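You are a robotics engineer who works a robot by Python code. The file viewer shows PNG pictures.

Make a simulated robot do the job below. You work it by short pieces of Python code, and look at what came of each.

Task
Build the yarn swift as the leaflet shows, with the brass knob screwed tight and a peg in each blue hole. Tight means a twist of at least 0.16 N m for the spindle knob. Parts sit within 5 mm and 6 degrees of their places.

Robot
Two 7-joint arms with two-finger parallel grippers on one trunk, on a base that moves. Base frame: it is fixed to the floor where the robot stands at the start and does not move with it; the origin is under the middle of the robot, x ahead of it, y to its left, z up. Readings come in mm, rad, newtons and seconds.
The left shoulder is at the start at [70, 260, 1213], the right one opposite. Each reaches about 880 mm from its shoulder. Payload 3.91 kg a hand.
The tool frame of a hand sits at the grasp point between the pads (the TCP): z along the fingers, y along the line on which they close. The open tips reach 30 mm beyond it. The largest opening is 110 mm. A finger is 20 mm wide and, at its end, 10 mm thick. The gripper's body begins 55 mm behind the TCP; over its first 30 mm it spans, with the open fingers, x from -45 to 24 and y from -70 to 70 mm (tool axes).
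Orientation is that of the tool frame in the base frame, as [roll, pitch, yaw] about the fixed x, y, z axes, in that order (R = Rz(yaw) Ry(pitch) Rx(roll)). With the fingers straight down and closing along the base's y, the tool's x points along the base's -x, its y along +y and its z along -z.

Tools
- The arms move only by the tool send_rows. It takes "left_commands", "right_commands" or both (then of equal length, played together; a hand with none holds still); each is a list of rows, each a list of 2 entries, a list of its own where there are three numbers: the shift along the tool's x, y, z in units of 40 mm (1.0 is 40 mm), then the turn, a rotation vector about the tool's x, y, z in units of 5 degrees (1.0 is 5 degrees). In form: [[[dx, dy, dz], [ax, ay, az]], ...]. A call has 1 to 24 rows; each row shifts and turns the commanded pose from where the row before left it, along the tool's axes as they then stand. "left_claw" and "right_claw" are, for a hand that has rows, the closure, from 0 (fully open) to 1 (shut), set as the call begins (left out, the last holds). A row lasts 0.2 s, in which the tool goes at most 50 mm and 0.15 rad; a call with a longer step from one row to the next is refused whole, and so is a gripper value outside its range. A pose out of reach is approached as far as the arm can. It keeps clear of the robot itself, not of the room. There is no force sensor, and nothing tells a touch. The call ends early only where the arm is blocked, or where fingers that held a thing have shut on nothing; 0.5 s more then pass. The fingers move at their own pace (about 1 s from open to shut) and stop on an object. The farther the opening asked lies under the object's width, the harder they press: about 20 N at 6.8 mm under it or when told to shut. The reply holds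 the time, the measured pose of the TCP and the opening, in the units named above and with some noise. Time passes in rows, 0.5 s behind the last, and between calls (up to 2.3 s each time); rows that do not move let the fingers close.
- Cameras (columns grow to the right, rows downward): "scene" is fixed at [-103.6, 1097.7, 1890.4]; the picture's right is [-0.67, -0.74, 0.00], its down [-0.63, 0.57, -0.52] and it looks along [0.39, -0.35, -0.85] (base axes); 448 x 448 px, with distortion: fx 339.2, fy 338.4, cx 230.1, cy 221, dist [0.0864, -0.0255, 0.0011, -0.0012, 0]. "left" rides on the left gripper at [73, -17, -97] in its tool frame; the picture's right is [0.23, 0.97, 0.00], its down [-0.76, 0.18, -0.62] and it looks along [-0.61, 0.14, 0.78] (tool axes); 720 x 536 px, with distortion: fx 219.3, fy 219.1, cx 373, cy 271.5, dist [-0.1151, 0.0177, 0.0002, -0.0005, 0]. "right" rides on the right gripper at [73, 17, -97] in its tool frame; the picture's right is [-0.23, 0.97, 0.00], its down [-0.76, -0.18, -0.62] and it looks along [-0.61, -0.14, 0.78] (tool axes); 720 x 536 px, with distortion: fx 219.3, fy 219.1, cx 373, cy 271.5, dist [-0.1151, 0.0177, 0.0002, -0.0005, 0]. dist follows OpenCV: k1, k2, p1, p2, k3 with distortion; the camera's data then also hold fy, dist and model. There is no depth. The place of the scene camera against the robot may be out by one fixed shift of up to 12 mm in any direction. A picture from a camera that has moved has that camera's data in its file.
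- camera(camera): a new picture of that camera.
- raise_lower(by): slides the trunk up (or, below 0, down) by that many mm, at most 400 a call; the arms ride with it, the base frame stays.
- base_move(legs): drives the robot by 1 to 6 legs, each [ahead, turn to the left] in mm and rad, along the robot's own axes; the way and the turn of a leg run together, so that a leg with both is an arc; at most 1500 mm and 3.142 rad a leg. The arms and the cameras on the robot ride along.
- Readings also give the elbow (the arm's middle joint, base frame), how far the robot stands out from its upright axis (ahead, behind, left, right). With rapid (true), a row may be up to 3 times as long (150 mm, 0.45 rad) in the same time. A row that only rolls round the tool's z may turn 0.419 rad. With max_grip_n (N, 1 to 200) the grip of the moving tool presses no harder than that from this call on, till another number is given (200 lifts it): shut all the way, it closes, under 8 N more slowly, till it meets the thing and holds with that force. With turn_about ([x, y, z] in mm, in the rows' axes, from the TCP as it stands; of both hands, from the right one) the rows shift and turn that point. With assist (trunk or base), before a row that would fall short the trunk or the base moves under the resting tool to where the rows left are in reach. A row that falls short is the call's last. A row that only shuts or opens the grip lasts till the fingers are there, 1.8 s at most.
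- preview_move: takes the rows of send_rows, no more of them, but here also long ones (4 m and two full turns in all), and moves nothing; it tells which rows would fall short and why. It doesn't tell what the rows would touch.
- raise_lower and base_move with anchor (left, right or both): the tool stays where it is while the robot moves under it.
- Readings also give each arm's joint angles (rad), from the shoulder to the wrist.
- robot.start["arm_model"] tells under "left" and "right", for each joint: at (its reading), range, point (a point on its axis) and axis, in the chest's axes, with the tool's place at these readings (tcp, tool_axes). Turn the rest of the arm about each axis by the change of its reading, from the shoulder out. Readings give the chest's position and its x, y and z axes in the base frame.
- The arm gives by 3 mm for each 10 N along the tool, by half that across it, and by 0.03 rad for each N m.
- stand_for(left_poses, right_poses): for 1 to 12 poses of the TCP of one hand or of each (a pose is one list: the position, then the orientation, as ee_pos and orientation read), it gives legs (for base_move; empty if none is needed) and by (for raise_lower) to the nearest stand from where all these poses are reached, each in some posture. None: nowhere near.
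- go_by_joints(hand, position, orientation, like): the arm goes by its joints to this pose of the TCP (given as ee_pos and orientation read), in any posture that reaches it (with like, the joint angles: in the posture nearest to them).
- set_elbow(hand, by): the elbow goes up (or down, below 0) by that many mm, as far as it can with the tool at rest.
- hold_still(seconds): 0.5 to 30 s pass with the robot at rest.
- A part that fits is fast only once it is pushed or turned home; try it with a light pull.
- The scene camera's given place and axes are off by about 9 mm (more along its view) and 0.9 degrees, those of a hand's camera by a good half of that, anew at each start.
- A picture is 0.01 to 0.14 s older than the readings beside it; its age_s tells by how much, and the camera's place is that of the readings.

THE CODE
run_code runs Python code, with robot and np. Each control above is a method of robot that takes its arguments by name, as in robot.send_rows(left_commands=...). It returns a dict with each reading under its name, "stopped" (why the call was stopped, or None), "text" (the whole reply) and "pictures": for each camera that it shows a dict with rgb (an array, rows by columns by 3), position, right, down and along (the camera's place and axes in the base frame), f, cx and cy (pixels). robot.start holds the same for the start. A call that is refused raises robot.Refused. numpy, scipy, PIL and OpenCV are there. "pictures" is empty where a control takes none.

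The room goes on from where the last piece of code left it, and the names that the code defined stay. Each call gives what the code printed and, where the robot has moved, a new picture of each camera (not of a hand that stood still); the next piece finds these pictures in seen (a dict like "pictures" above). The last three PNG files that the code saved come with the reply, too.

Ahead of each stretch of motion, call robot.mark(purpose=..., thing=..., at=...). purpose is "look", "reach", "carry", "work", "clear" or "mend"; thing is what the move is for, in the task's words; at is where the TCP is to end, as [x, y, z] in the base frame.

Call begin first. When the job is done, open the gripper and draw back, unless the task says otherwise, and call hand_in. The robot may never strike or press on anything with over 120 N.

Request:
begin()

```text
The code runs in /workdir/runs/start0.
time_s: 0.0
left_ee_pos: [79.7, 769.5, 1160.4]
left_orientation: [-3.141, 0.0, 3.14]
left_opening: 109.7
left_joint angles: [0.476, 2.368, -1.068, 1.452, -1.236, 0.735, 0.986]
left_elbow: [-32.4, 541.8, 1445.3]
right_ee_pos: [315.5, 25.8, 1250.2]
right_orientation: [3.141, 0.0, 3.141]
right_opening: 110.0
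right_joint angles: [2.414, 0.0, -1.415, 1.88, -1.375, 0.836, -2.674]
right_elbow: [319.1, -226.2, 1500.6]
trunk travel left (down, up): [-723.0, 217.0]
robot x, y, heading: [5.3, 2.9, -0.0]
stands out: [398.0, 284.0, 840.0, 323.0]
chest position: [0.5, 0.7, 1211.7]
chest axes: [[1.0, 0.0, -0.0001], [0.0, 1.0, -0.0003], [0.0001, 0.0003, 1.0]]
at 0 s; pictures: scene, right, left
```

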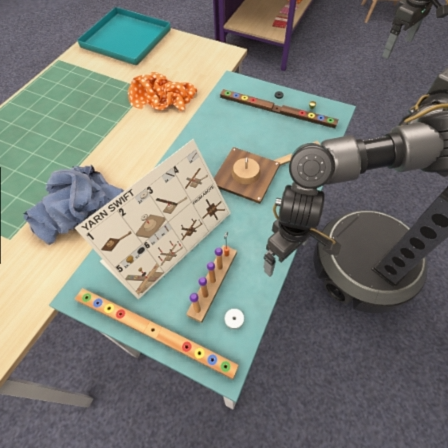

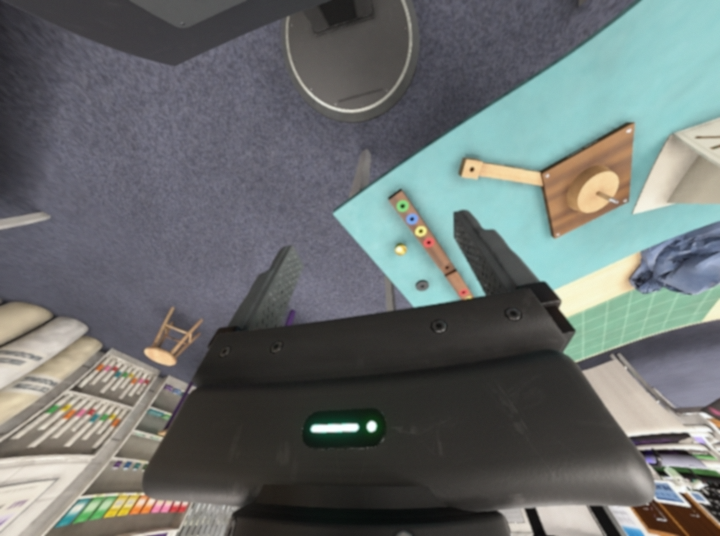

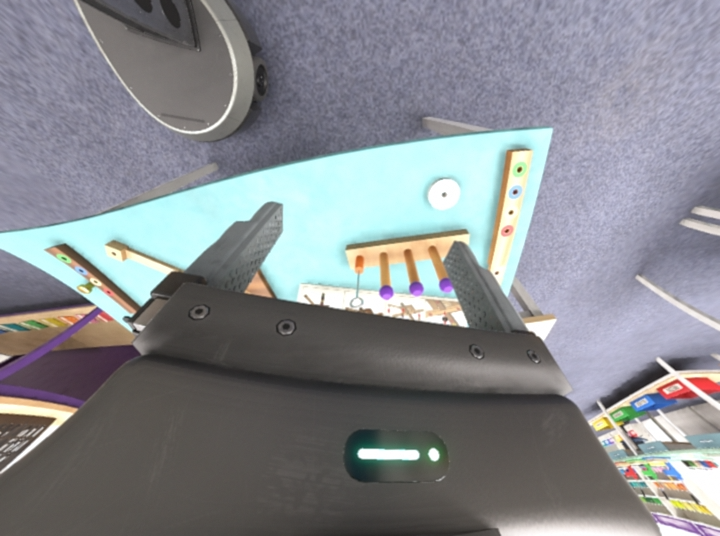

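```python
from PIL import Image
import cv2
S=robot.start
print(S.keys())
print(S['arm_model'])
for k,p in S['pictures'].items():
    print(k,{a:b for a,b in p.items() if a!='rgb'})
def crop(p,box,s,name):
    im=p['rgb'] if isinstance(p,dict) else p
    im=Image.fromarray(np.asarray(im).astype(np.uint8)).crop(box)
    im.resize((int(im.width*s),int(im.height*s)),Image.LANCZOS).save(name)
crop(S['pictures']['scene'],(65,125,245,305),6,'a.png')
crop(S['pictures']['scene'],(0,0,448,448),2.5,'b.png')
```

```text
dict_keys(['stopped', 'text', 'time_s', 'left_ee_pos', 'left_orientation', 'left_opening', 'left_joint angles', 'left_elbow', 'right_ee_pos', 'right_orientation', 'right_opening', 'right_joint angles', 'right_elbow', 'trunk travel left (down, up)', 'robot x, y, heading', 'stands out', 'chest position', 'chest axes', 'pictures', 'arm_model'])
{'left': {'at': [0.47717, 2.36911, -1.06744, 1.45264, -1.23552, 0.73409, 0.98559], 'range': [[-1.15192, 2.96706], [-0.40143, 2.56563], [-2.56563, 2.56563], [0.03491, 2.51327], [-1.46608, 1.46608], [-2.00713, 2.00713], [-3.00197, 3.00197]], 'point': [[69.9, 187.4, 0.1], [69.9, 259.8, 0.2], [32.6, 339.0, 72.4], [-32.5, 543.3, 231.0], [109.2, 726.1, 195.1], [80.5, 769.4, 137.5], [80.5, 769.4, 82.5]], 'axis': [[0.0, -1.0, -0.0003], [0.8883, -0.0001, 0.4593], [0.3289, -0.6977, -0.6364], [-0.6236, 0.3456, -0.7012], [0.4102, -0.619, -0.6698], [-0.8336, -0.5523, -0.0001], [-0.0001, 0.0, 1.0]], 'slides': [False, False, False, False, False, False, False], 'tcp': [80.5, 769.4, -52.5], 'tool_axes': [[-1.0, 0.0, -0.0001], [0.0, 1.0, 0.0], [0.0001, 0.0, -1.0]]}, 'right': {'at': [2.41309, -0.00087, -1.41581, 1.87972, -1.37602, 0.83601, -2.67454], 'range': [[-1.15192, 2.96706], [-0.40143, 2.56563], [-2.56563, 2.56563], [0.03491, 2.51327], [-1.46608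, 1.46608], [-2.00713, 2.00713], [-3.00197, 3.00197]], 'point': [[69.9, -188.2, 0.0], [69.9, -260.5, 0.0], [145.5, -260.5, 84.7], [318.2, -229.7, 285.5], [264.2, -1.9, 278.6], [315.6, 23.9, 226.6], [315.6, 24.0, 171.6]], 'axis': [[0.0, -1.0, -0.0003], [0.7462, 0.0002, -0.6657], [0.6657, 0.0006, 0.7462], [-0.7372, -0.1546, 0.6578], [0.599, 0.3009, 0.7421], [-0.4494, 0.8933, 0.0005], [-0.0001, 0.0005, -1.0]], 'slides': [False, False, False, False, False, False, False], 'tcp': [315.6, 24.0, 36.6], 'tool_axes': [[-1.0, 0.001, 0.0001], [0.001, 1.0, 0.0005], [-0.0001, 0.0005, -1.0]]}}
scene {'position': array([-103.6, 1097.7, 1890.4]), 'right': array([-0.6741, -0.7387,  0.    ]), 'down': array([-0.629 ,  0.574 , -0.5244]), 'along': array([ 0.3873, -0.3535, -0.8515]), 'f': 339.2, 'cx': 230.1, 'cy': 221.0, 'fy': 338.4, 'dist': array([ 0.0864, -0.0255,  0.0011, -0.0012,  0.    ]), 'model': 'radial', 'age_s': 0.096}
right {'position': array([ 243.7,   42.5, 1347.1]), 'right': array([ 2.270e-01,  9.739e-01, -6.000e-04]), 'down': array([ 0.7613, -0.177 ,  0.6238]), 'along': array([ 0.6075, -0.142 , -0.7816]), 'f': 219.3, 'cx': 373.0, 'cy': 271.5, 'fy': 219.1, 'dist': array([-0.1151,  0.0177,  0.0002, -0.0005,  0.    ]), 'model': 'radial', 'age_s': 0.04}
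left {'position': array([   7.2,  753.8, 1255.5]), 'right': array([-2.264e-01,  9.741e-01,  5.000e-04]), 'down': array([0.7612, 0.1766, 0.624 ]), 'along': array([ 0.6077,  0.1416, -0.7814]), 'f': 219.3, 'cx': 373.0, 'cy': 271.5, 'fy': 219.1, 'dist': array([-0.1151,  0.0177,  0.0002, -0.0005,  0.    ]), 'model': 'radial', 'age_s': 0.032}
at 0 s; pictures: a.png, b.png
```

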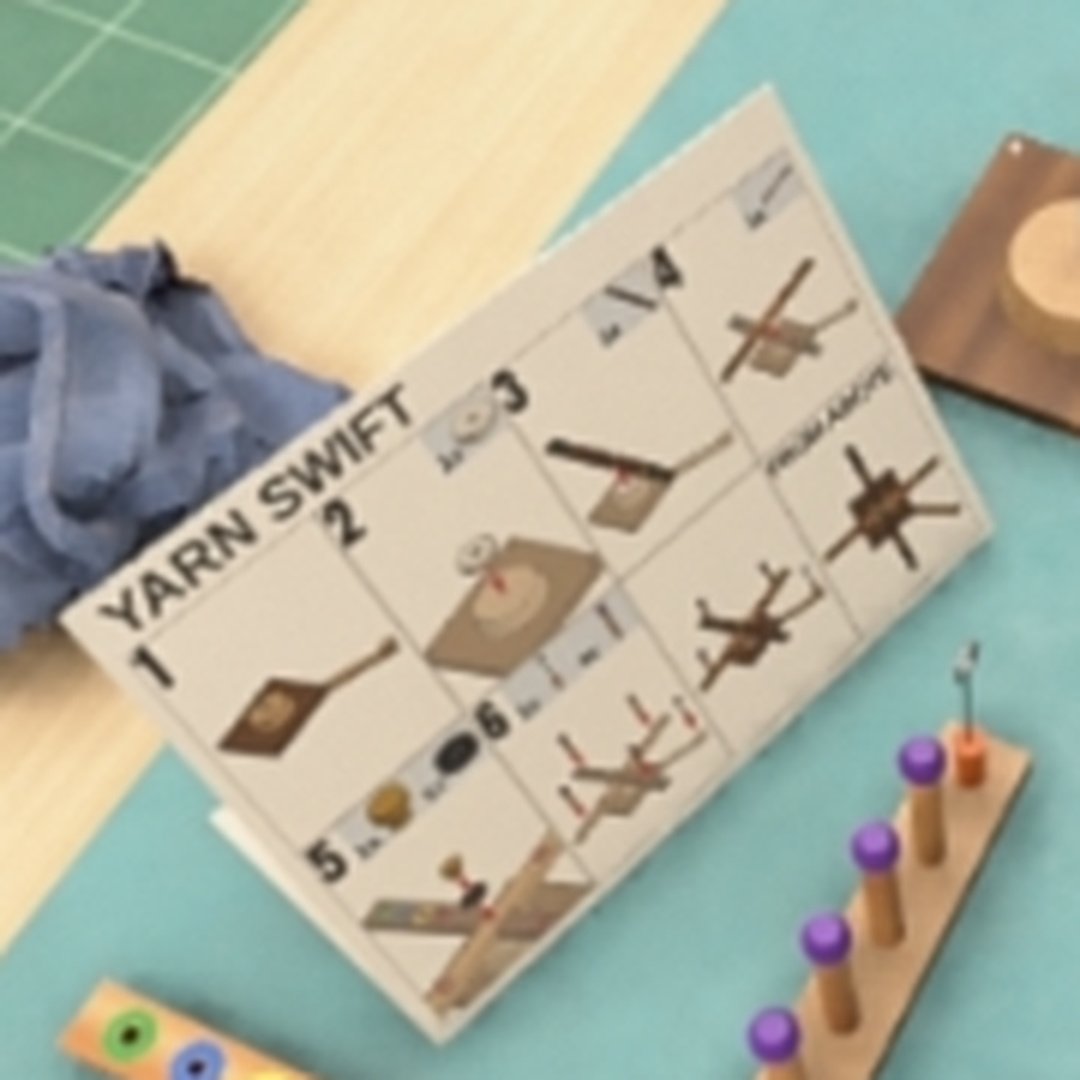

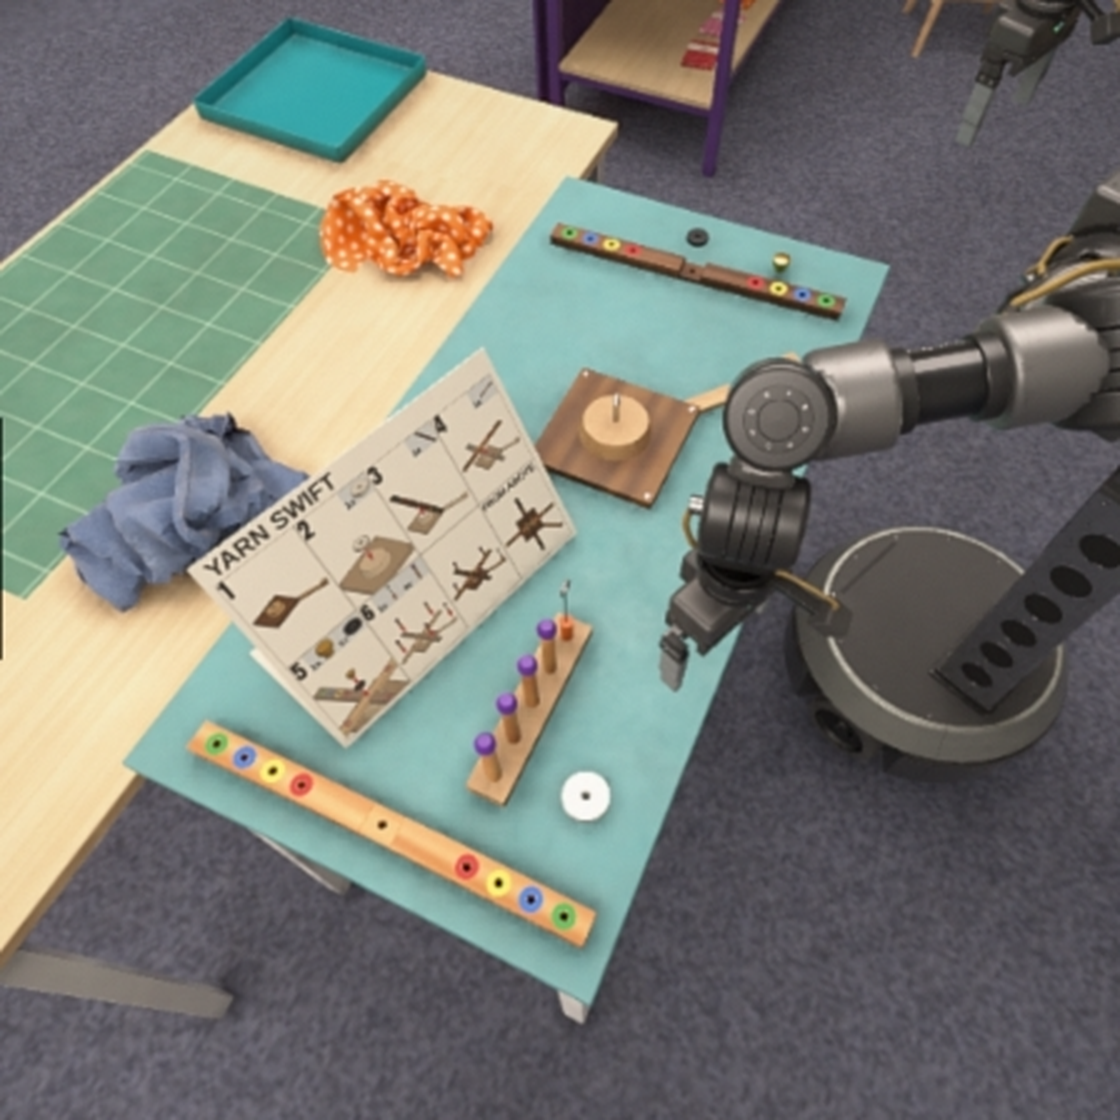

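```python
def avg(cam,n=8):
    ps=[robot.camera(camera=cam)['pictures'][cam] for _ in range(n)]
    p=dict(ps[-1]); p['rgb']=np.mean([q['rgb'].astype(float) for q in ps],0)
    for k in ['position','right','down','along']:
        p[k]=np.mean([q[k] for q in ps],0)
    return p
r=robot.camera(camera='scene'); print(r.keys(), r['text'])
P0={c:avg(c,6) for c in ['scene','left','right']}
r=robot.camera(camera='scene'); print(r['text'])
crop(P0['scene'],(200,70,360,220),7,'a.png')
crop(P0['right'],(370,100,660,320),4,'b.png')
crop(P0['left'],(280,120,570,340),4,'c.png')
```

```text
dict_keys(['stopped', 'text', 'taken', 'pictures']) taken
taken
at 0 s; pictures: a.png, b.png, c.png
```

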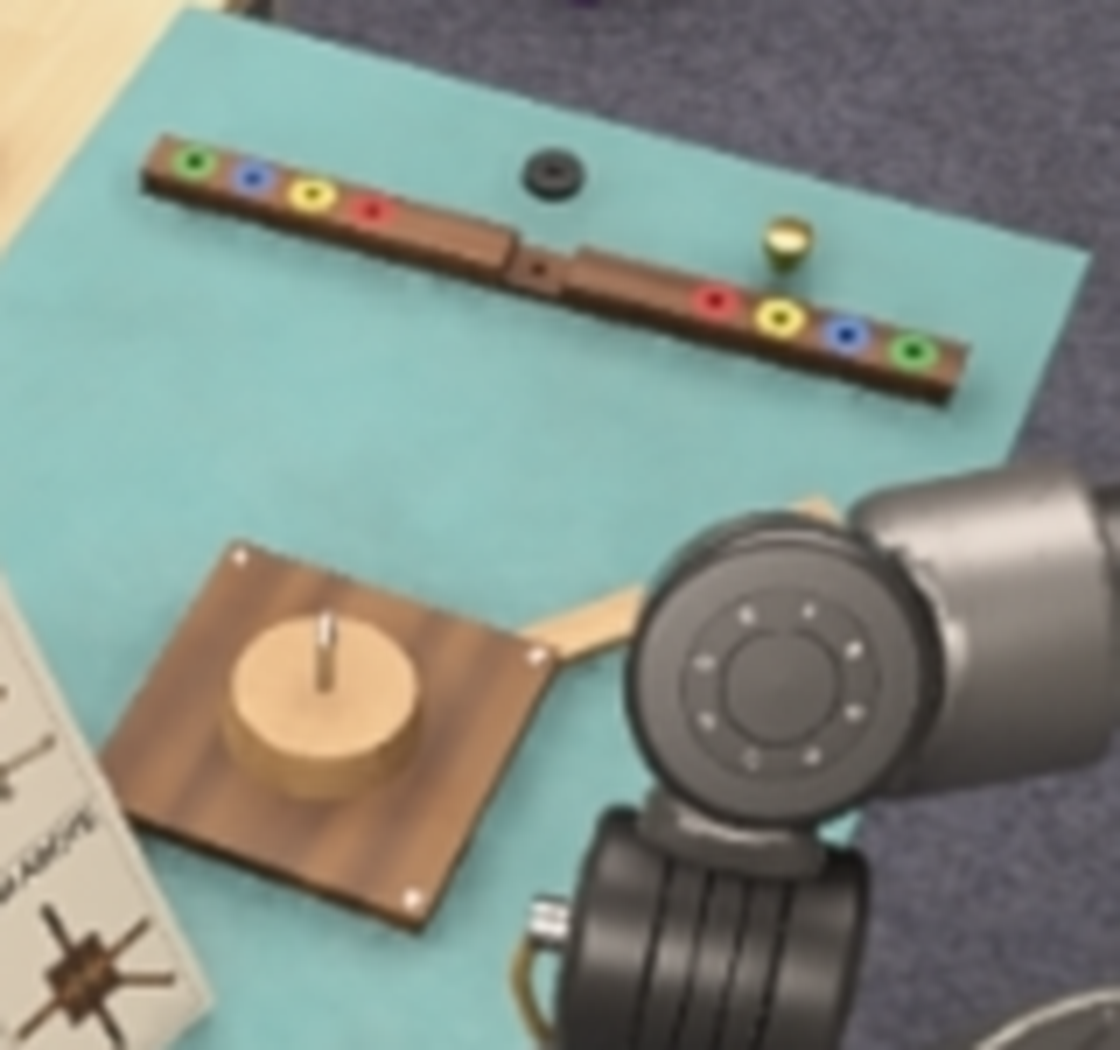

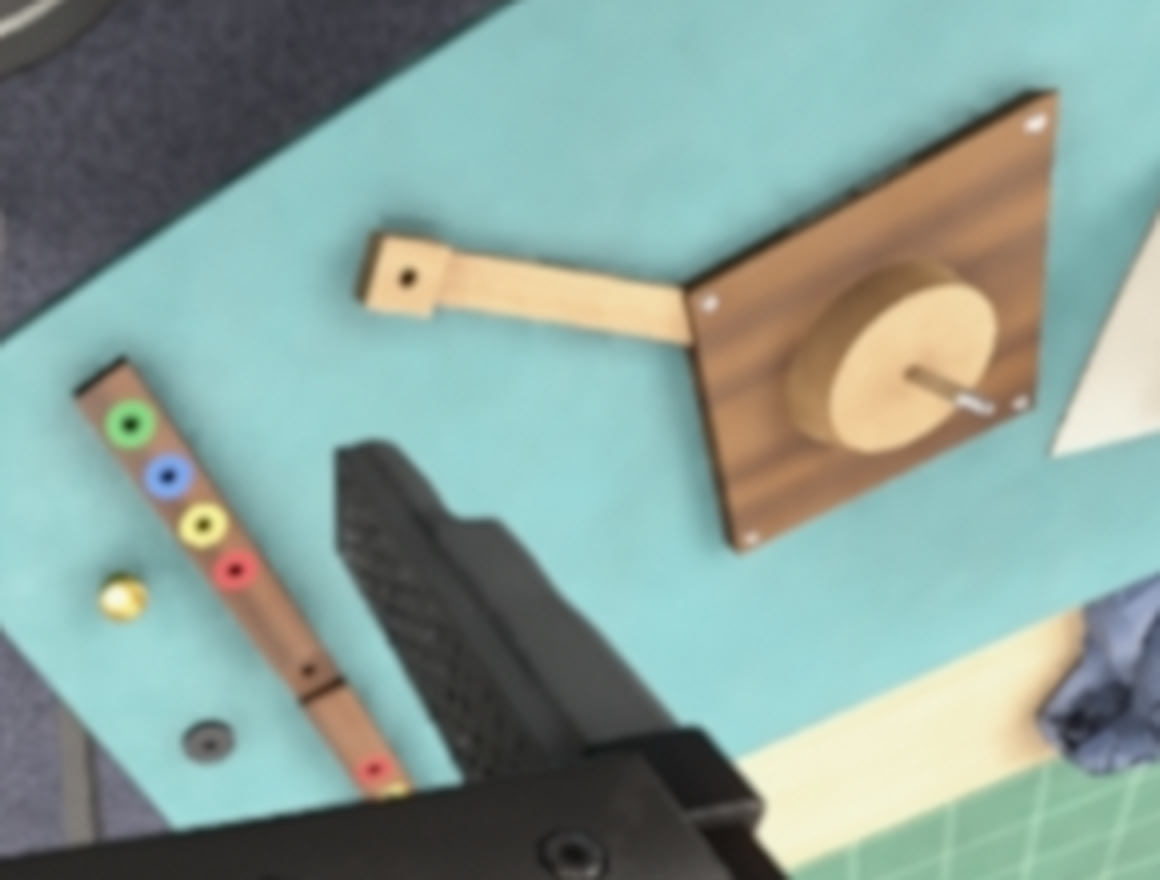

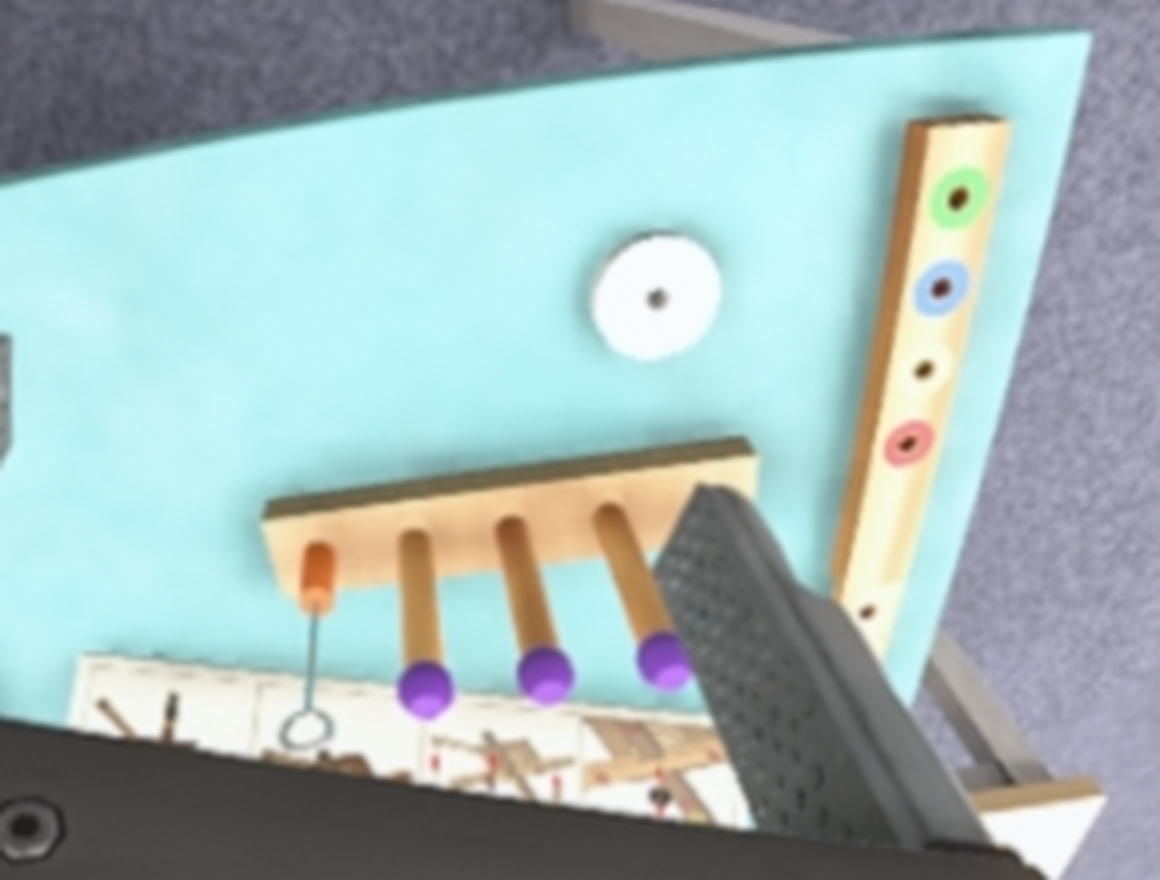

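```python
from scipy.spatial.transform import Rotation as Rot
from scipy.optimize import least_squares
np.set_printoptions(precision=2,suppress=True,linewidth=160)
def Kmat(p): return np.array([[p['f'],0,p['cx']],[0,p['fy'],p['cy']],[0,0,1.]])
def Rc(p):
    R=np.array([p['right'],p['down'],p['along']]).T
    u,s,vt=np.linalg.svd(R); return u@vt
def und(p,uv):
    uv=np.array(uv,float).reshape(-1,1,2)
    return cv2.undistortPointsIter(uv,Kmat(p),np.array(p['dist']),None,None,(cv2.TERM_CRITERIA_COUNT|cv2.TERM_CRITERIA_EPS,200,1e-10)).reshape(-1,2)
def ray(p,uv):
    x=und(p,uv)[0]; d=Rc(p)@np.array([x[0],x[1],1]); return np.array(p['position'],float),d/np.linalg.norm(d)
def onz(p,uv,z):
    o,d=ray(p,uv); return o+d*(z-o[2])/d[2]
def proj(p,X):
    X=np.array(X,float).reshape(-1,3); Y=(X-p['position'])@Rc(p)
    return cv2.projectPoints(Y,np.zeros(3),np.zeros(3),Kmat(p),np.array(p['dist']))[0].reshape(-1,2)
def tri(obs):
    A=np.zeros((3,3));b=np.zeros(3);rs=[ray(p,uv) for p,uv in obs]
    for o,d in rs:
        M=np.eye(3)-np.outer(d,d);A+=M;b+=M@o
    X=np.linalg.solve(A,b)
    return X,[round(float(np.linalg.norm(np.cross(X-o,d))),1) for o,d in rs]
def uc(box,s,xy): return (box[0]+xy[0]/s-0.5, box[1]+xy[1]/s-0.5)
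sc=lambda x,y:uc((200,70),7,(x,y)); rc=lambda x,y:uc((370,100),4,(x,y)); lc=lambda x,y:uc((280,120),4,(x,y)); sb=lambda x,y:uc((0,0),2.5,(x,y))
s,rp,lp=P0['scene'],P0['right'],P0['left']
pts={'dgreen':(sc(913,351),rc(130,424)),'dblue':(sc(846,334),rc(168,476)),'dyel':(sc(780,317),rc(203,524)),'dred':(sc(716,300),rc(235,570)),'dcen':(sc(538,269),rc(308,670)),'dred2':(sc(372,210),rc(374,769)),
'bw':(sc(553,172),rc(208,742)),'knob':(sc(788,238),rc(122,598)),'spbase':(sc(325,688),rc(912,373)),'sptop':(sc(327,614),rc(988,408)),'s1':(sc(537,656),rc(709,302)),'s2':(sc(412,897),rc(1035,123)),'s3':(sc(240,555),rc(751,538))}
for k,(a,b) in pts.items(): print(k,*tri([(s,a),(rp,b)]))
ptl={'ww':(sb(586,796),lc(657,298)),'lgreen':(sb(564,916),lc(958,198)),'lblue':(sb(531,899),lc(941,288)),'lyel':(sb(498,883),lc(924,370)),'lred':(sb(466,867),lc(908,443)),'lcen':(sb(382,824),lc(867,611)),'p1':(sb(546,628),lc(426,692)),'p2':(sb(527,665),lc(546,677)),'p3':(sb(507,703),lc(665,662)),'corner':(sb(587,1003),lc(1090,32))}
for k,(a,b) in ptl.items(): print(k,*tri([(s,a),(lp,b)]))
print(tri([(s,sb(888,266)),(rp,(333,213))]))
crop(P0['scene'],(60,220,260,400),6,'a.png')
```

```text
dgreen [425.58  61.57 912.8 ] [0.6, 0.6]
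dblue [461.14  77.29 910.91] [1.7, 1.7]
dyel [496.81  93.1  909.01] [2.9, 2.9]
dred [532.63 108.66 907.54] [3.4, 3.4]
dcen [633.21 153.26 891.88] [5.0, 5.0]
dred2 [733.27 198.14 898.57] [6.3, 6.3]
bw [687.87  81.51 889.35] [7.1, 7.1]
knob [535.87  40.69 911.13] [4.2, 4.2]
spbase [473.17 492.32 916.8 ] [1.1, 1.1]
sptop [474.41 490.7  969.18] [1.3, 1.3]
s1 [424.17 376.66 893.76] [0.7, 0.7]
s2 [359.49 539.13 889.03] [2.8, 2.8]
s3 [588.42 444.82 890.22] [2.0, 2.0]
ww [ 98.61 898.93 890.22] [1.2, 1.2]
lgreen [  22.55 1003.92  891.82] [3.4, 3.4]
lblue [  58.88 1018.91  891.35] [2.6, 2.6]
lyel [  95.75 1034.84  889.49] [2.1, 2.1]
lred [ 132.5  1050.38  887.99] [1.4, 1.4]
lcen [ 234.35 1092.04  885.12] [0.2, 0.2]
p1 [ 244.92  827.44 1003.54] [4.3, 4.3]
p2 [ 225.38  872.75 1003.16] [3.0, 3.0]
p3 [ 207.03  917.51 1001.98] [1.8, 1.8]
corner [ -52.42 1039.51  866.78] [3.5, 3.5]
(array([411.37, -84.62, 906.09]), [0.6, 0.6])
at 0 s; pictures: a.png
```

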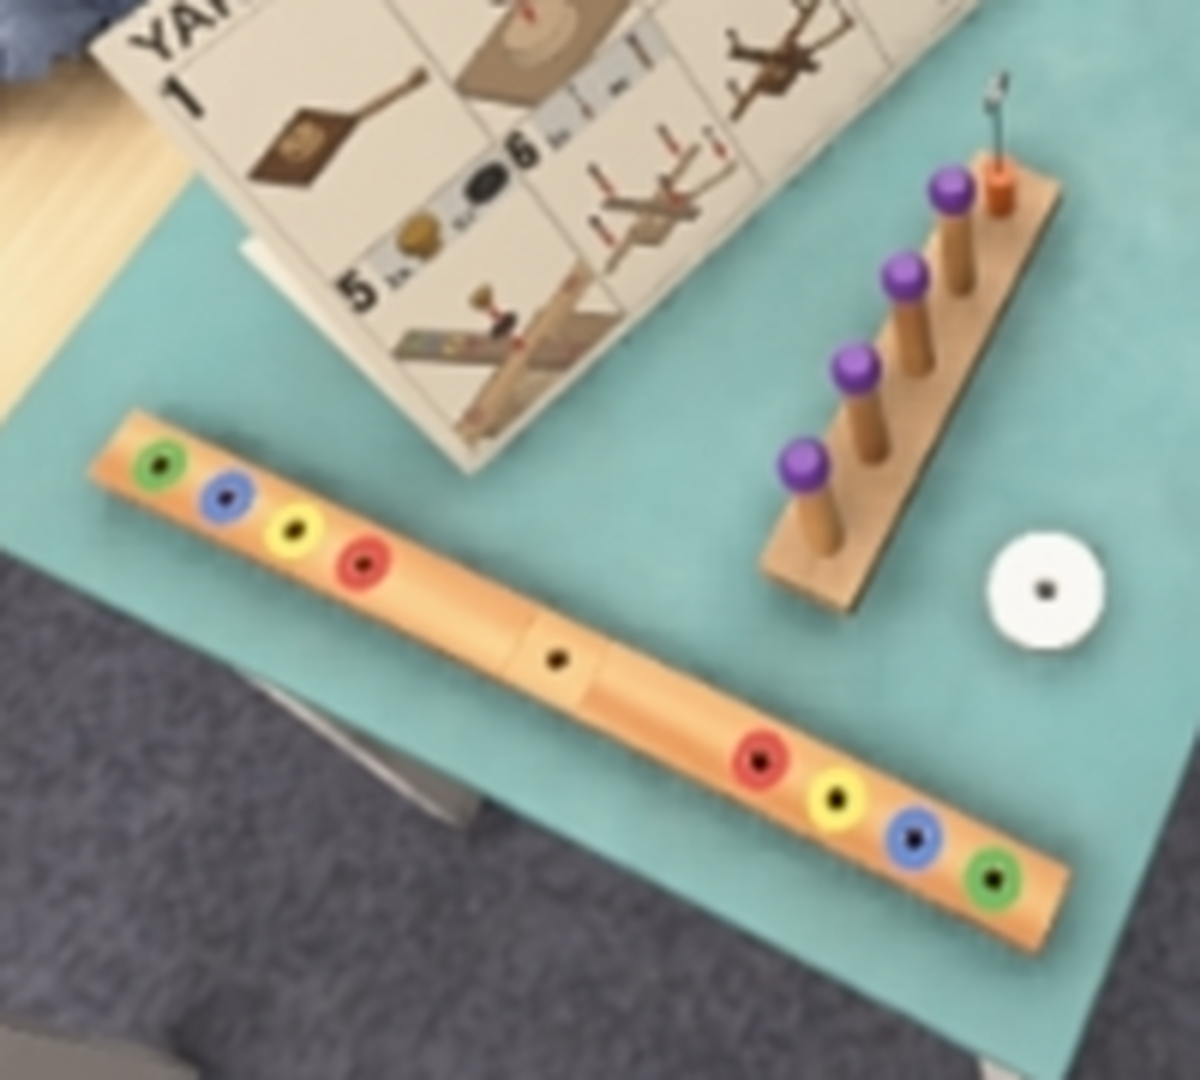

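```python
P0['scene']=avg('scene',30); s=P0['scene']
sa=lambda x,y:uc((65,125),6,(x,y))
src=np.float32([sa(58,617),sa(768,84),sa(993,530),sa(441,1045)])
W,H=1600,1100
Hm=cv2.getPerspectiveTransform(src,np.float32([[0,0],[W,0],[W,H],[0,H]]))
im=s['rgb'].astype(np.float32)
bl=cv2.GaussianBlur(im,(0,0),0.9); sh=np.clip(im+1.2*(im-bl),0,255)
Image.fromarray(np.clip(cv2.warpPerspective(sh,Hm,(W,H),flags=cv2.INTER_LANCZOS4),0,255).astype(np.uint8)).save('a.png')
th=0.391
nn=np.array([np.cos(th),np.sin(th),0]);tt=np.array([-np.sin(th),np.cos(th),0])
uv=lambda X:np.array([X@nn,X@tt,X[2]])
print('BR',uv(tri([(s,sa(993,530)),(lp,lc(82,654))])[0]), uv(onz(s,sa(993,530),875)))
print('BL',uv(onz(s,sa(441,1045),872)),'back L',uv(onz(s,sa(212,820),872)))
print('back R',uv(onz(rp,rc(1052,456),875)))
crop(P0['right'],(600,90,720,240),7,'b.png')
for nm,q in [('FL',sb(587,1003)),('BL',sb(124,762)),('BR',sb(567,177)),('FR',sb(888,266))]: print(nm,uv(onz(s,q,872)))
```

```text
BR [603.51 463.2  873.53] [603.87 457.71 875.  ]
BL [725.39 859.77 872.  ] back L [906.55 805.39 872.  ]
back R [785.55 397.54 875.  ]
FL [344.18 981.95 872.  ]
BL [954.45 982.45 872.  ]
BR [ 965.83 -270.22  872.  ]
FR [ 349.55 -280.06  872.  ]
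at 0 s; pictures: a.png, b.png
```

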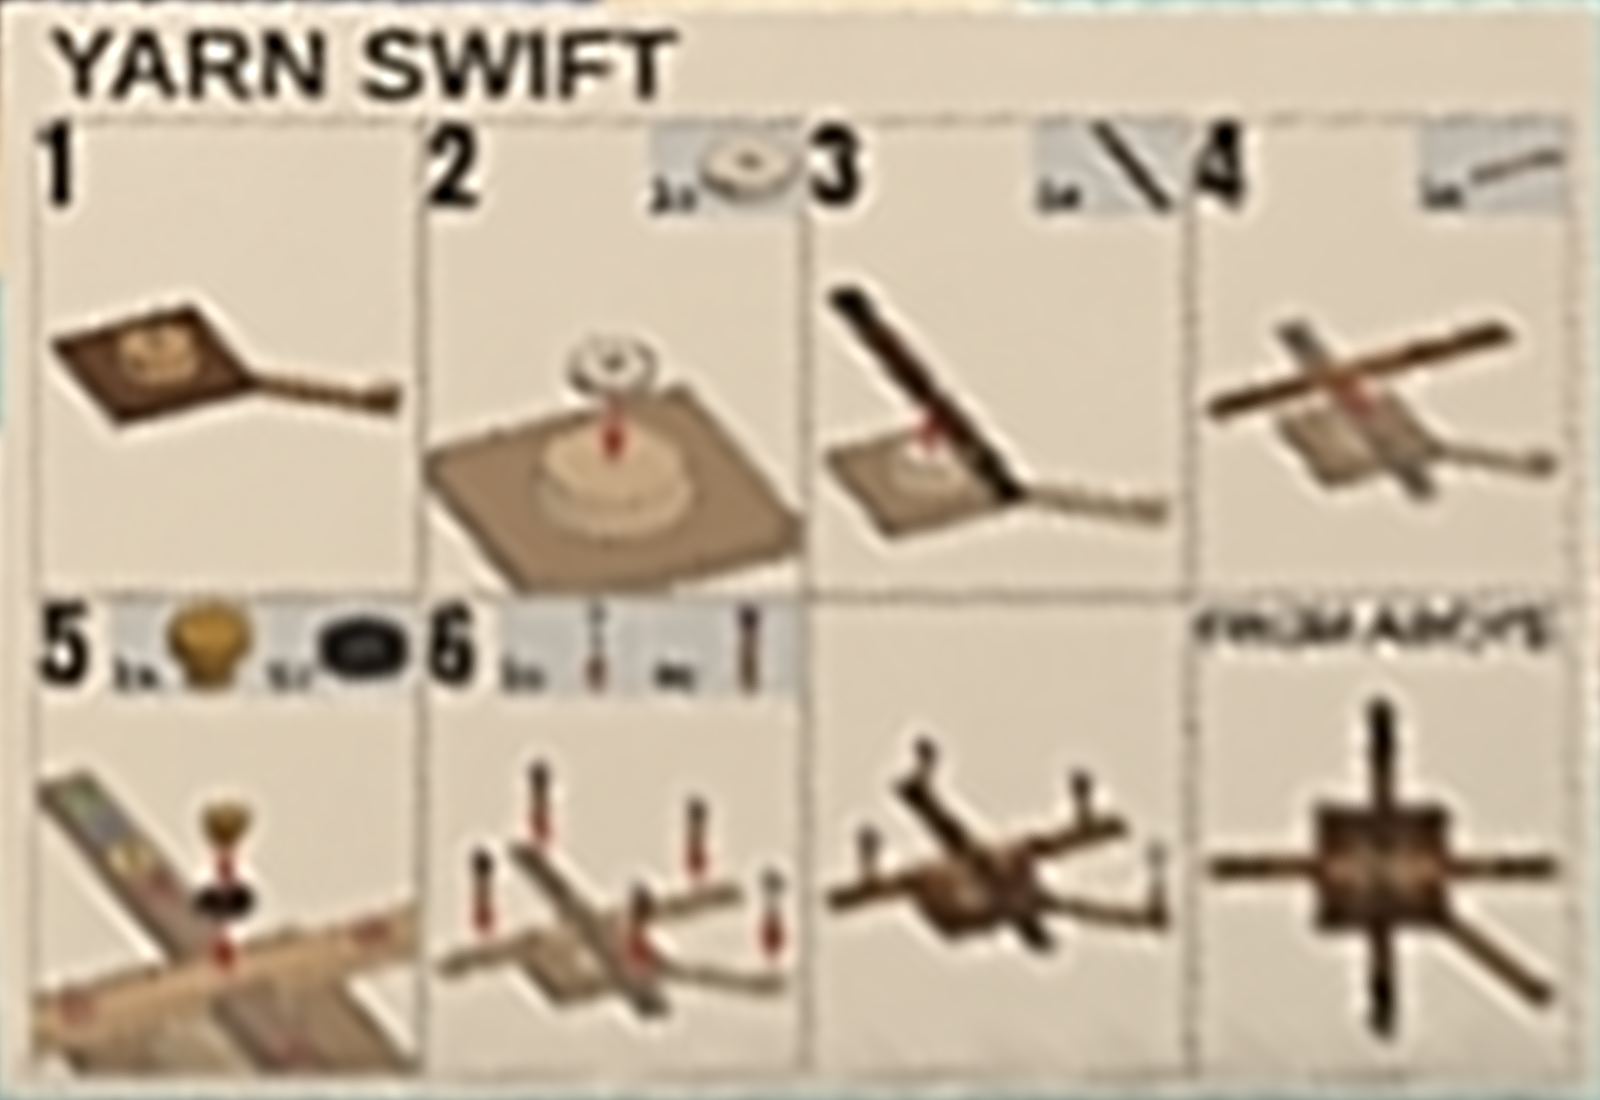

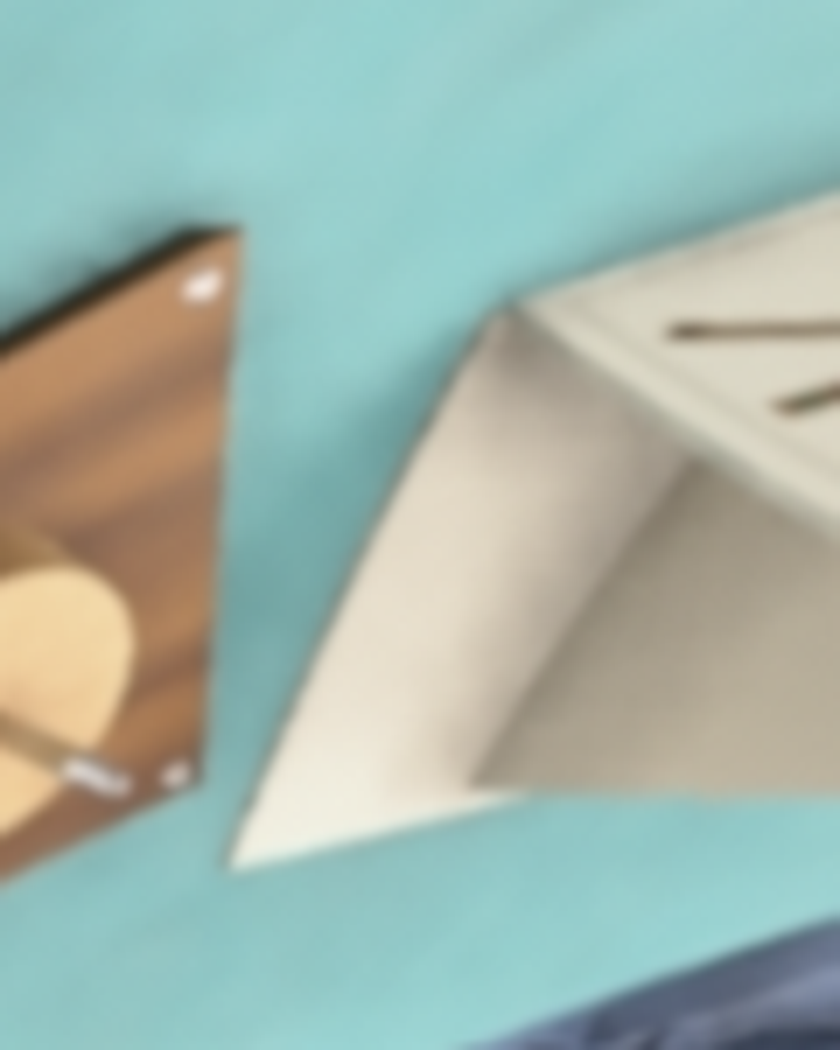

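```python
ps=[robot.camera(camera='left')['pictures']['left'] for _ in range(10)]
print(np.array([p['position'] for p in ps])); print(np.array([p['along'] for p in ps])*1000)
AM=S['arm_model']
def fk(h,q,allp=False):
    m=AM[h]; R=np.eye(3); t=np.zeros(3); pts=[]
    for i in range(7):
        a=np.array(m['axis'][i]);a=a/np.linalg.norm(a);p=np.array(m['point'][i])
        pts.append(R@p+t)
        Ri=Rot.from_rotvec(a*(q[i]-m['at'][i])).as_matrix()
        t=t+R@(p-Ri@p); R=R@Ri
    P=R@np.array(m['tcp'])+t; RR=R@np.array(m['tool_axes']).T
    return (P,RR,pts) if allp else (P,RR)
for h in ['left','right']:
    print(fk(h,S[h+'_joint angles'])[0]+S['chest position'],S[h+'_ee_pos'])
for e in [0.035,0.3,0.6,1.0,1.5,2.0,2.5]:
    q=np.array(AM['left']['at']);q[3]=e;P,R,pt=fk('left',q,True);print(e,np.linalg.norm(pt[5]-pt[1]))
xyz=lambda u,v,z:u*nn+v*tt+np.array([0,0,z])
def Rdown(psi):
    x=np.array([np.cos(psi),np.sin(psi),0]);z=np.array([0,0,-1.]);return np.array([x,np.cross(z,x),z]).T
def rpy(R): return Rot.from_matrix(R).as_euler('xyz')
def pose(u,v,z,deg): return [float(a) for a in list(xyz(u,v,z))+list(rpy(Rdown(th+np.radians(deg))))]
print('socket',uv(onz(rp,rc(408,277),900)))
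Lp=[pose(434,793,903,180),pose(667,920,905,180),pose(625,240,960,90),pose(815,274,1050,150),pose(625,84,1050,130),pose(435,274,1050,130),pose(420,40,950,130),pose(541,671,1000,180)]
Rp=[pose(643,-100,905,180),pose(667,-187,903,180),pose(511,-166,915,180),pose(625,274,980,180)]
print(robot.stand_for(left_poses=Lp,right_poses=Rp)['text'])
for px in [(177,64),(290,15),(0,10),(100,45)]:
    print(px,[onz(rp,px,z) for z in (1100,1000,900)])
crop(P0['right'],(0,0,450,220),3,'a.png');crop(P0['left'],(0,0,450,260),3,'b.png');crop(P0['scene'],(300,0,448,330),4,'c.png')
```

```text
[[   7.2  753.8 1255.5]
 [   7.2  753.8 1255.5]
 [   7.2  753.8 1255.5]
 [   7.2  753.8 1255.5]
 [   7.2  753.8 1255.5]
 [   7.2  753.8 1255.5]
 [   7.2  753.8 1255.5]
 [   7.2  753.8 1255.5]
 [   7.2  753.8 1255.5]
 [   7.2  753.8 1255.5]]
[[ 607.7  141.6 -781.4]
 [ 607.7  141.6 -781.4]
 [ 607.7  141.6 -781.4]
 [ 607.7  141.6 -781.4]
 [ 607.7  141.6 -781.4]
 [ 607.7  141.6 -781.4]
 [ 607.7  141.6 -781.4]
 [ 607.7  141.6 -781.4]
 [ 607.7  141.6 -781.4]
 [ 607.7  141.6 -781.4]]
[  80.96  770.   1158.7 ] [79.7, 769.5, 1160.4]
[ 315.93   24.8  1248.81] [315.5, 25.8, 1250.2]
0.035 641.0630830074526
0.3 642.4442336339205
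0.6 631.0807339067115
1.0 595.1326066942912
1.5 519.3609832886149
2.0 415.1122690455493
2.5 292.8841904554689
socket [433.49  47.6  900.  ]
legs: None
by: None
(177, 64) [array([ 158.88, -121.36, 1100.  ]), array([ 124.56, -187.67, 1000.  ]), array([  90.23, -253.98,  900.  ])]
(290, 15) [array([ 159.42,   -7.32, 1100.  ]), array([ 125.31,  -27.48, 1000.  ]), array([ 91.2 , -47.65, 900.  ])]
(0, 10) [array([ 115.1 , -226.16, 1100.  ]), array([  63.05, -334.88, 1000.  ]), array([  11.01, -443.61,  900.  ])]
(100, 45) [array([ 134.  , -177.27, 1100.  ]), array([  89.61, -266.2 , 1000.  ]), array([  45.21, -355.14,  900.  ])]
at 0 s; pictures: scene, a.png, b.png, c.png
```

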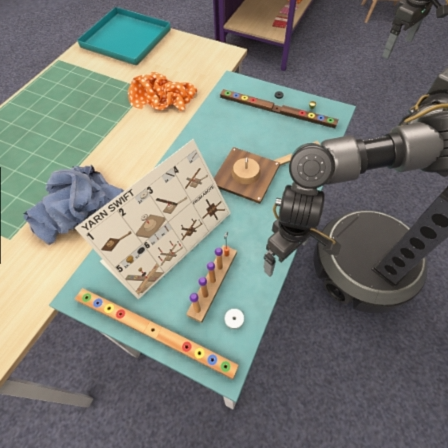

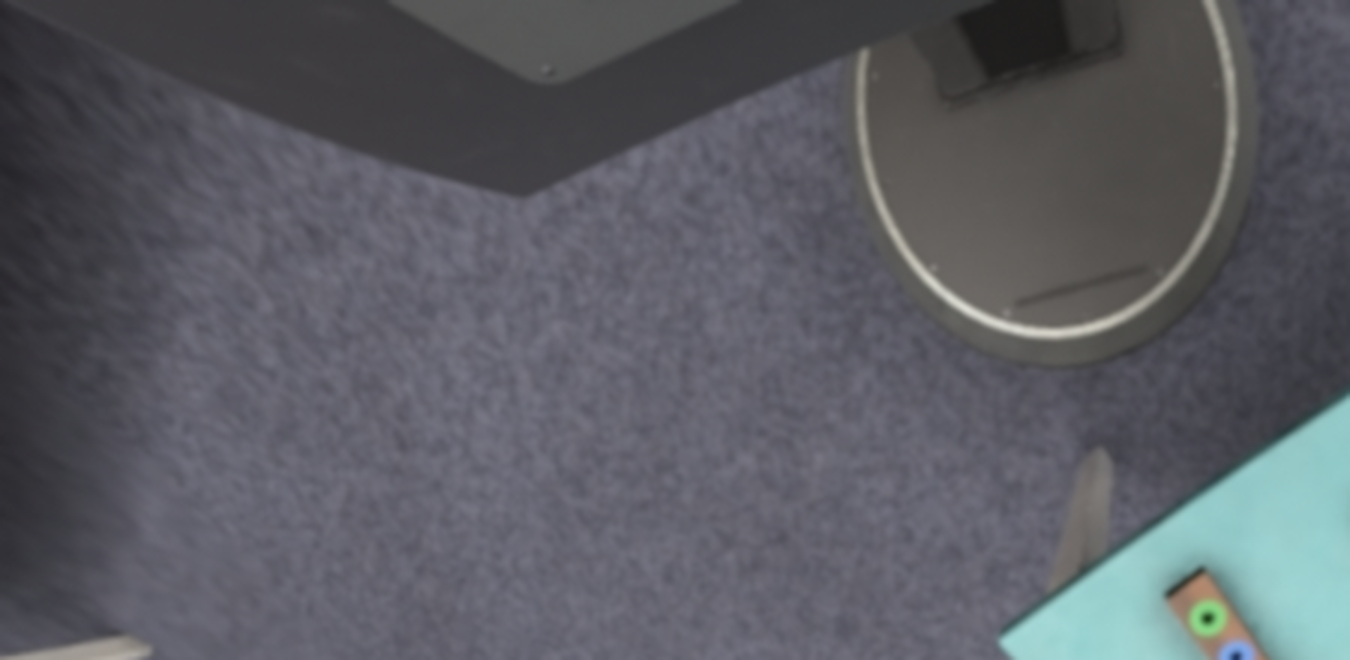

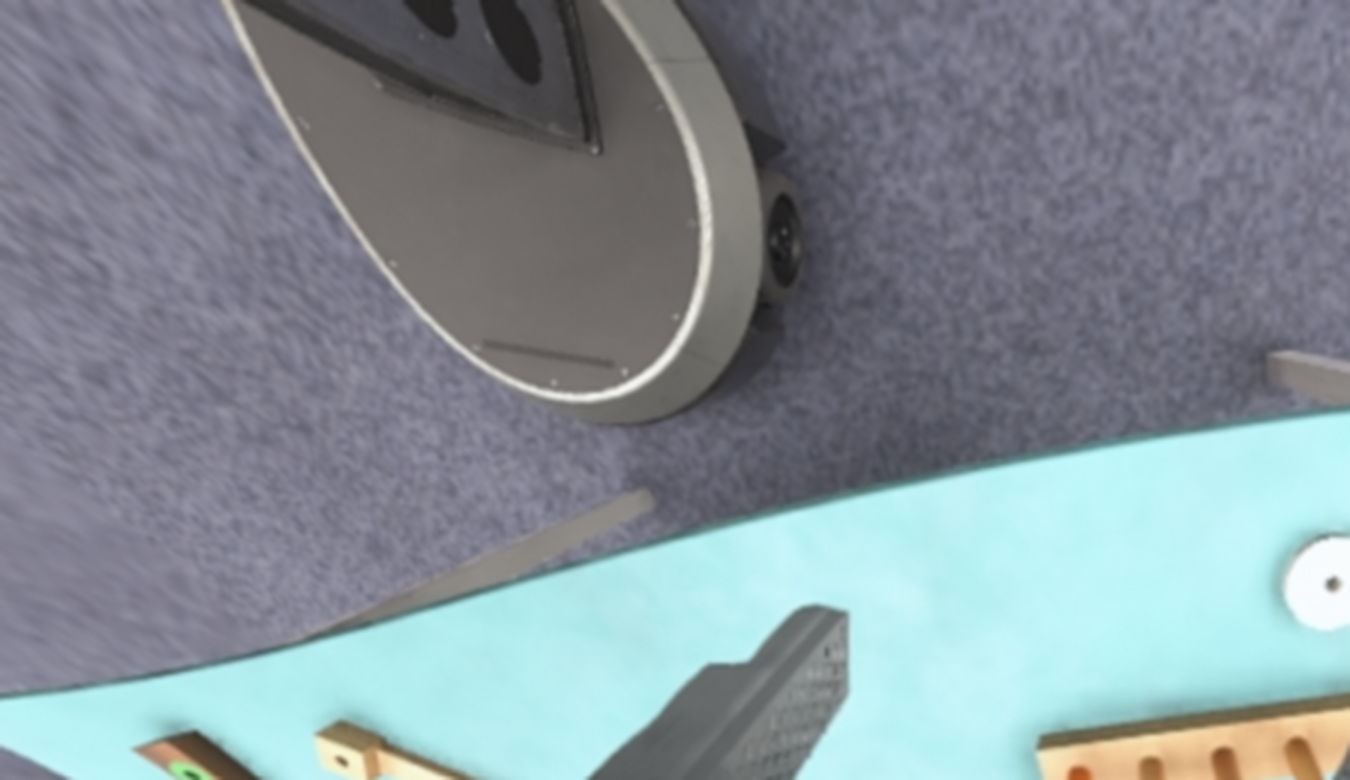

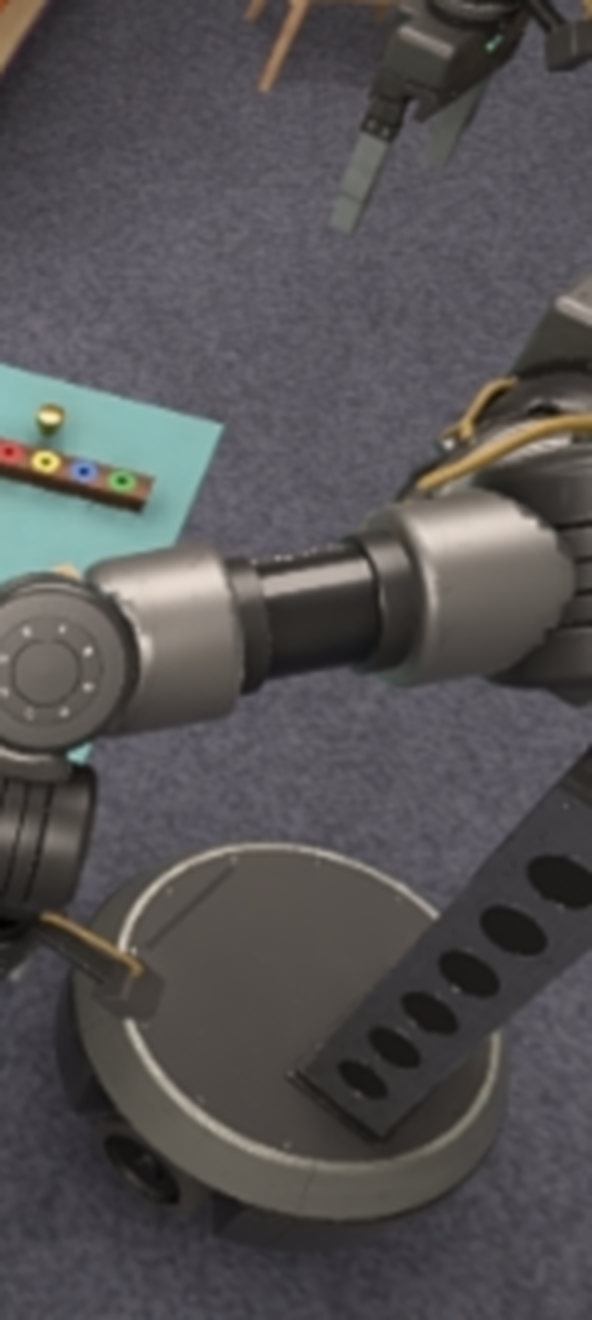

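```python
def rotax(a,t):
    K=np.array([[0,-a[2],a[1]],[a[2],0,-a[0]],[-a[1],a[0],0]]);return np.eye(3)+np.sin(t)*K+(1-np.cos(t))*K@K
AX={h:[np.array(a)/np.linalg.norm(a) for a in AM[h]['axis']] for h in AM}
PT={h:np.array(AM[h]['point']) for h in AM}
def fkj(h,q):
    m=AM[h];R=np.eye(3);t=np.zeros(3);pts=[];axs=[]
    for i in range(7):
        a=AX[h][i];p=PT[h][i];pts.append(R@p+t);axs.append(R@a)
        Ri=rotax(a,q[i]-m['at'][i]);t=t+R@(p-Ri@p);R=R@Ri
    P=R@np.array(m['tcp'])+t;RR=R@np.array(m['tool_axes']).T
    pts=np.array(pts);axs=np.array(axs)
    J=np.vstack([np.cross(axs,P-pts).T/300,axs.T])
    return P,RR,J,pts
def ik(h,P,R,q0,it=60,k=0.3):
    rg=np.array(AM[h]['range']);q=np.array(q0,float);mid=rg.mean(1);hw=(rg[:,1]-rg[:,0])/2
    for i in range(it):
        p,r,J,pts=fkj(h,q)
        e=np.r_[(P-p)/300,Rot.from_matrix(R@r.T).as_rotvec()]
        Jp=J.T@np.linalg.inv(J@J.T+1e-3*np.eye(6))
        g=-k*((q-mid)/hw)**5 if i<it-8 else np.zeros(7)
        dq=Jp@e+(np.eye(7)-Jp@J)@g
        dq*=min(1,0.4/(np.abs(dq).max()+1e-9))
        q=np.clip(q+dq,rg[:,0],rg[:,1])
    return q,np.linalg.norm(e)*300,np.min(np.minimum(q-rg[:,0],rg[:,1]-q)),pts
def Rz(a): return rotax([0,0,1],a)
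def test(u0,v0,hd,zc,show=True):
    C=xyz(u0,v0,zc);Rb=Rz(th+np.radians(hd))
    for h,L in (('left',Lp),('right',Rp)):
        q=S[h+'_joint angles']
        for p in L:
            q,e,m,pts=ik(h,Rb.T@(np.array(p[:3])-C),Rb.T@Rot.from_euler('xyz',p[3:]).as_matrix(),q)
            print(h,uv(np.array(p[:3])),q,round(e,1),round(m,2),'elbow',uv(Rb@pts[3]+C).round())
test(140,260,-10,1212);print();test(160,270,-8,1212)
print(robot.stand_for(left_poses=Lp)['text'])
print(robot.stand_for(left_poses=Lp[:3],right_poses=Rp)['text'])
```

```text
left [434. 793. 903.] [ 0.4   1.98 -1.12  2.23 -0.81 -0.07  2.08] 0.0 0.28 elbow [ 281.  863. 1332.]
left [667. 920. 905.] [ 1.62  1.27 -1.88  0.9  -1.38  0.17  1.38] 0.0 0.09 elbow [ 453.  827. 1210.]
left [625. 240. 960.] [ 1.87  0.13 -1.97  1.81 -1.15  0.2   1.84] 0.0 0.31 elbow [ 618.  462. 1312.]
left [ 815.  274. 1050.] [ 1.93 -0.03 -2.22  0.85 -1.3   0.7   2.07] 0.0 0.16 elbow [ 603.  407. 1327.]
left [ 625.   84. 1050.] [ 2.01 -0.28 -1.93  1.25 -1.24  0.55  2.42] 0.0 0.12 elbow [ 552.  317. 1354.]
left [ 435.  274. 1050.] [ 2.42 -0.01 -2.02  2.47 -0.65  0.24  3.  ] 80.2 0.0 elbow [ 507.  429. 1485.]
left [420.  40. 950.] [ 1.77 -0.4  -1.73  1.61 -1.31  0.16  2.98] 51.4 0.0 elbow [ 549.  273. 1274.]
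left [ 541.  671. 1000.] [ 2.27  1.41 -2.11  2.35 -1.47  0.18  2.65] 59.1 0.0 elbow [ 393.  855. 1254.]
right [ 643. -100.  905.] [ 2.07  0.23 -2.57  1.69 -0.43  0.43 -3.  ] 183.9 0.0 elbow [ 485. -137. 1368.]
right [ 667. -187.  903.] [ 2.1   0.28 -2.57  1.53 -0.34  0.67 -3.  ] 276.8 0.0 elbow [ 474. -154. 1375.]
right [ 511. -166.  915.] [ 1.99  0.82 -2.37  2.09 -1.02  0.02 -3.  ] 216.8 0.0 elbow [ 372. -313. 1301.]
right [625. 274. 980.] [ 2.08 -0.36 -2.23  1.47 -0.76  0.55 -2.98] 0.0 0.02 elbow [ 496.   92. 1364.]

left [434. 793. 903.] [ 0.34  1.97 -1.06  2.3  -0.81 -0.12  2.11] 0.0 0.22 elbow [ 289.  877. 1333.]
left [667. 920. 905.] [ 1.64  1.3  -1.86  1.05 -1.38  0.13  1.48] 0.0 0.09 elbow [ 445.  852. 1212.]
left [625. 240. 960.] [ 1.87  0.06 -1.95  1.82 -1.15  0.2   1.88] 0.0 0.32 elbow [ 627.  461. 1313.]
left [ 815.  274. 1050.] [ 1.94 -0.06 -2.18  0.91 -1.3   0.67  2.13] 0.0 0.17 elbow [ 612.  420. 1331.]
left [ 625.   84. 1050.] [ 2.02 -0.35 -1.9   1.23 -1.24  0.56  2.44] 0.0 0.05 elbow [ 556.  318. 1353.]
left [ 435.  274. 1050.] [ 2.44 -0.08 -1.98  2.46 -0.62  0.24  3.  ] 93.8 0.0 elbow [ 508.  424. 1489.]
left [420.  40. 950.] [ 1.76 -0.4  -1.7   1.58 -1.33  0.16  2.99] 92.7 0.0 elbow [ 568.  297. 1273.]
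left [ 541.  671. 1000.] [ 2.28  1.36 -2.15  2.42 -1.47  0.18  2.73] 32.4 0.0 elbow [ 407.  866. 1267.]
right [ 643. -100.  905.] [ 2.08  0.36 -2.57  1.79 -0.52  0.34 -3.  ] 180.4 0.0 elbow [ 501. -159. 1365.]
right [ 667. -187.  903.] [ 2.12  0.4  -2.57  1.6  -0.43  0.59 -3.  ] 271.0 0.0 elbow [ 488. -174. 1373.]
right [ 511. -166.  915.] [ 1.91  0.99 -2.2   2.17 -1.19 -0.04 -3.  ] 221.8 0.0 elbow [ 368. -329. 1269.]
right [625. 274. 980.] [ 2.06 -0.27 -2.15  1.61 -0.84  0.45 -2.95] 0.0 0.05 elbow [ 531.   80. 1366.]
legs: [[0.0, -1.374], [-382.4, 0.0], [0.0, 1.112]]
by: -100.0
legs: [[0.0, 1.19], [403.9, 0.0], [0.0, -1.19]]
by: 100.0
at 0 s; pictures: scene
```

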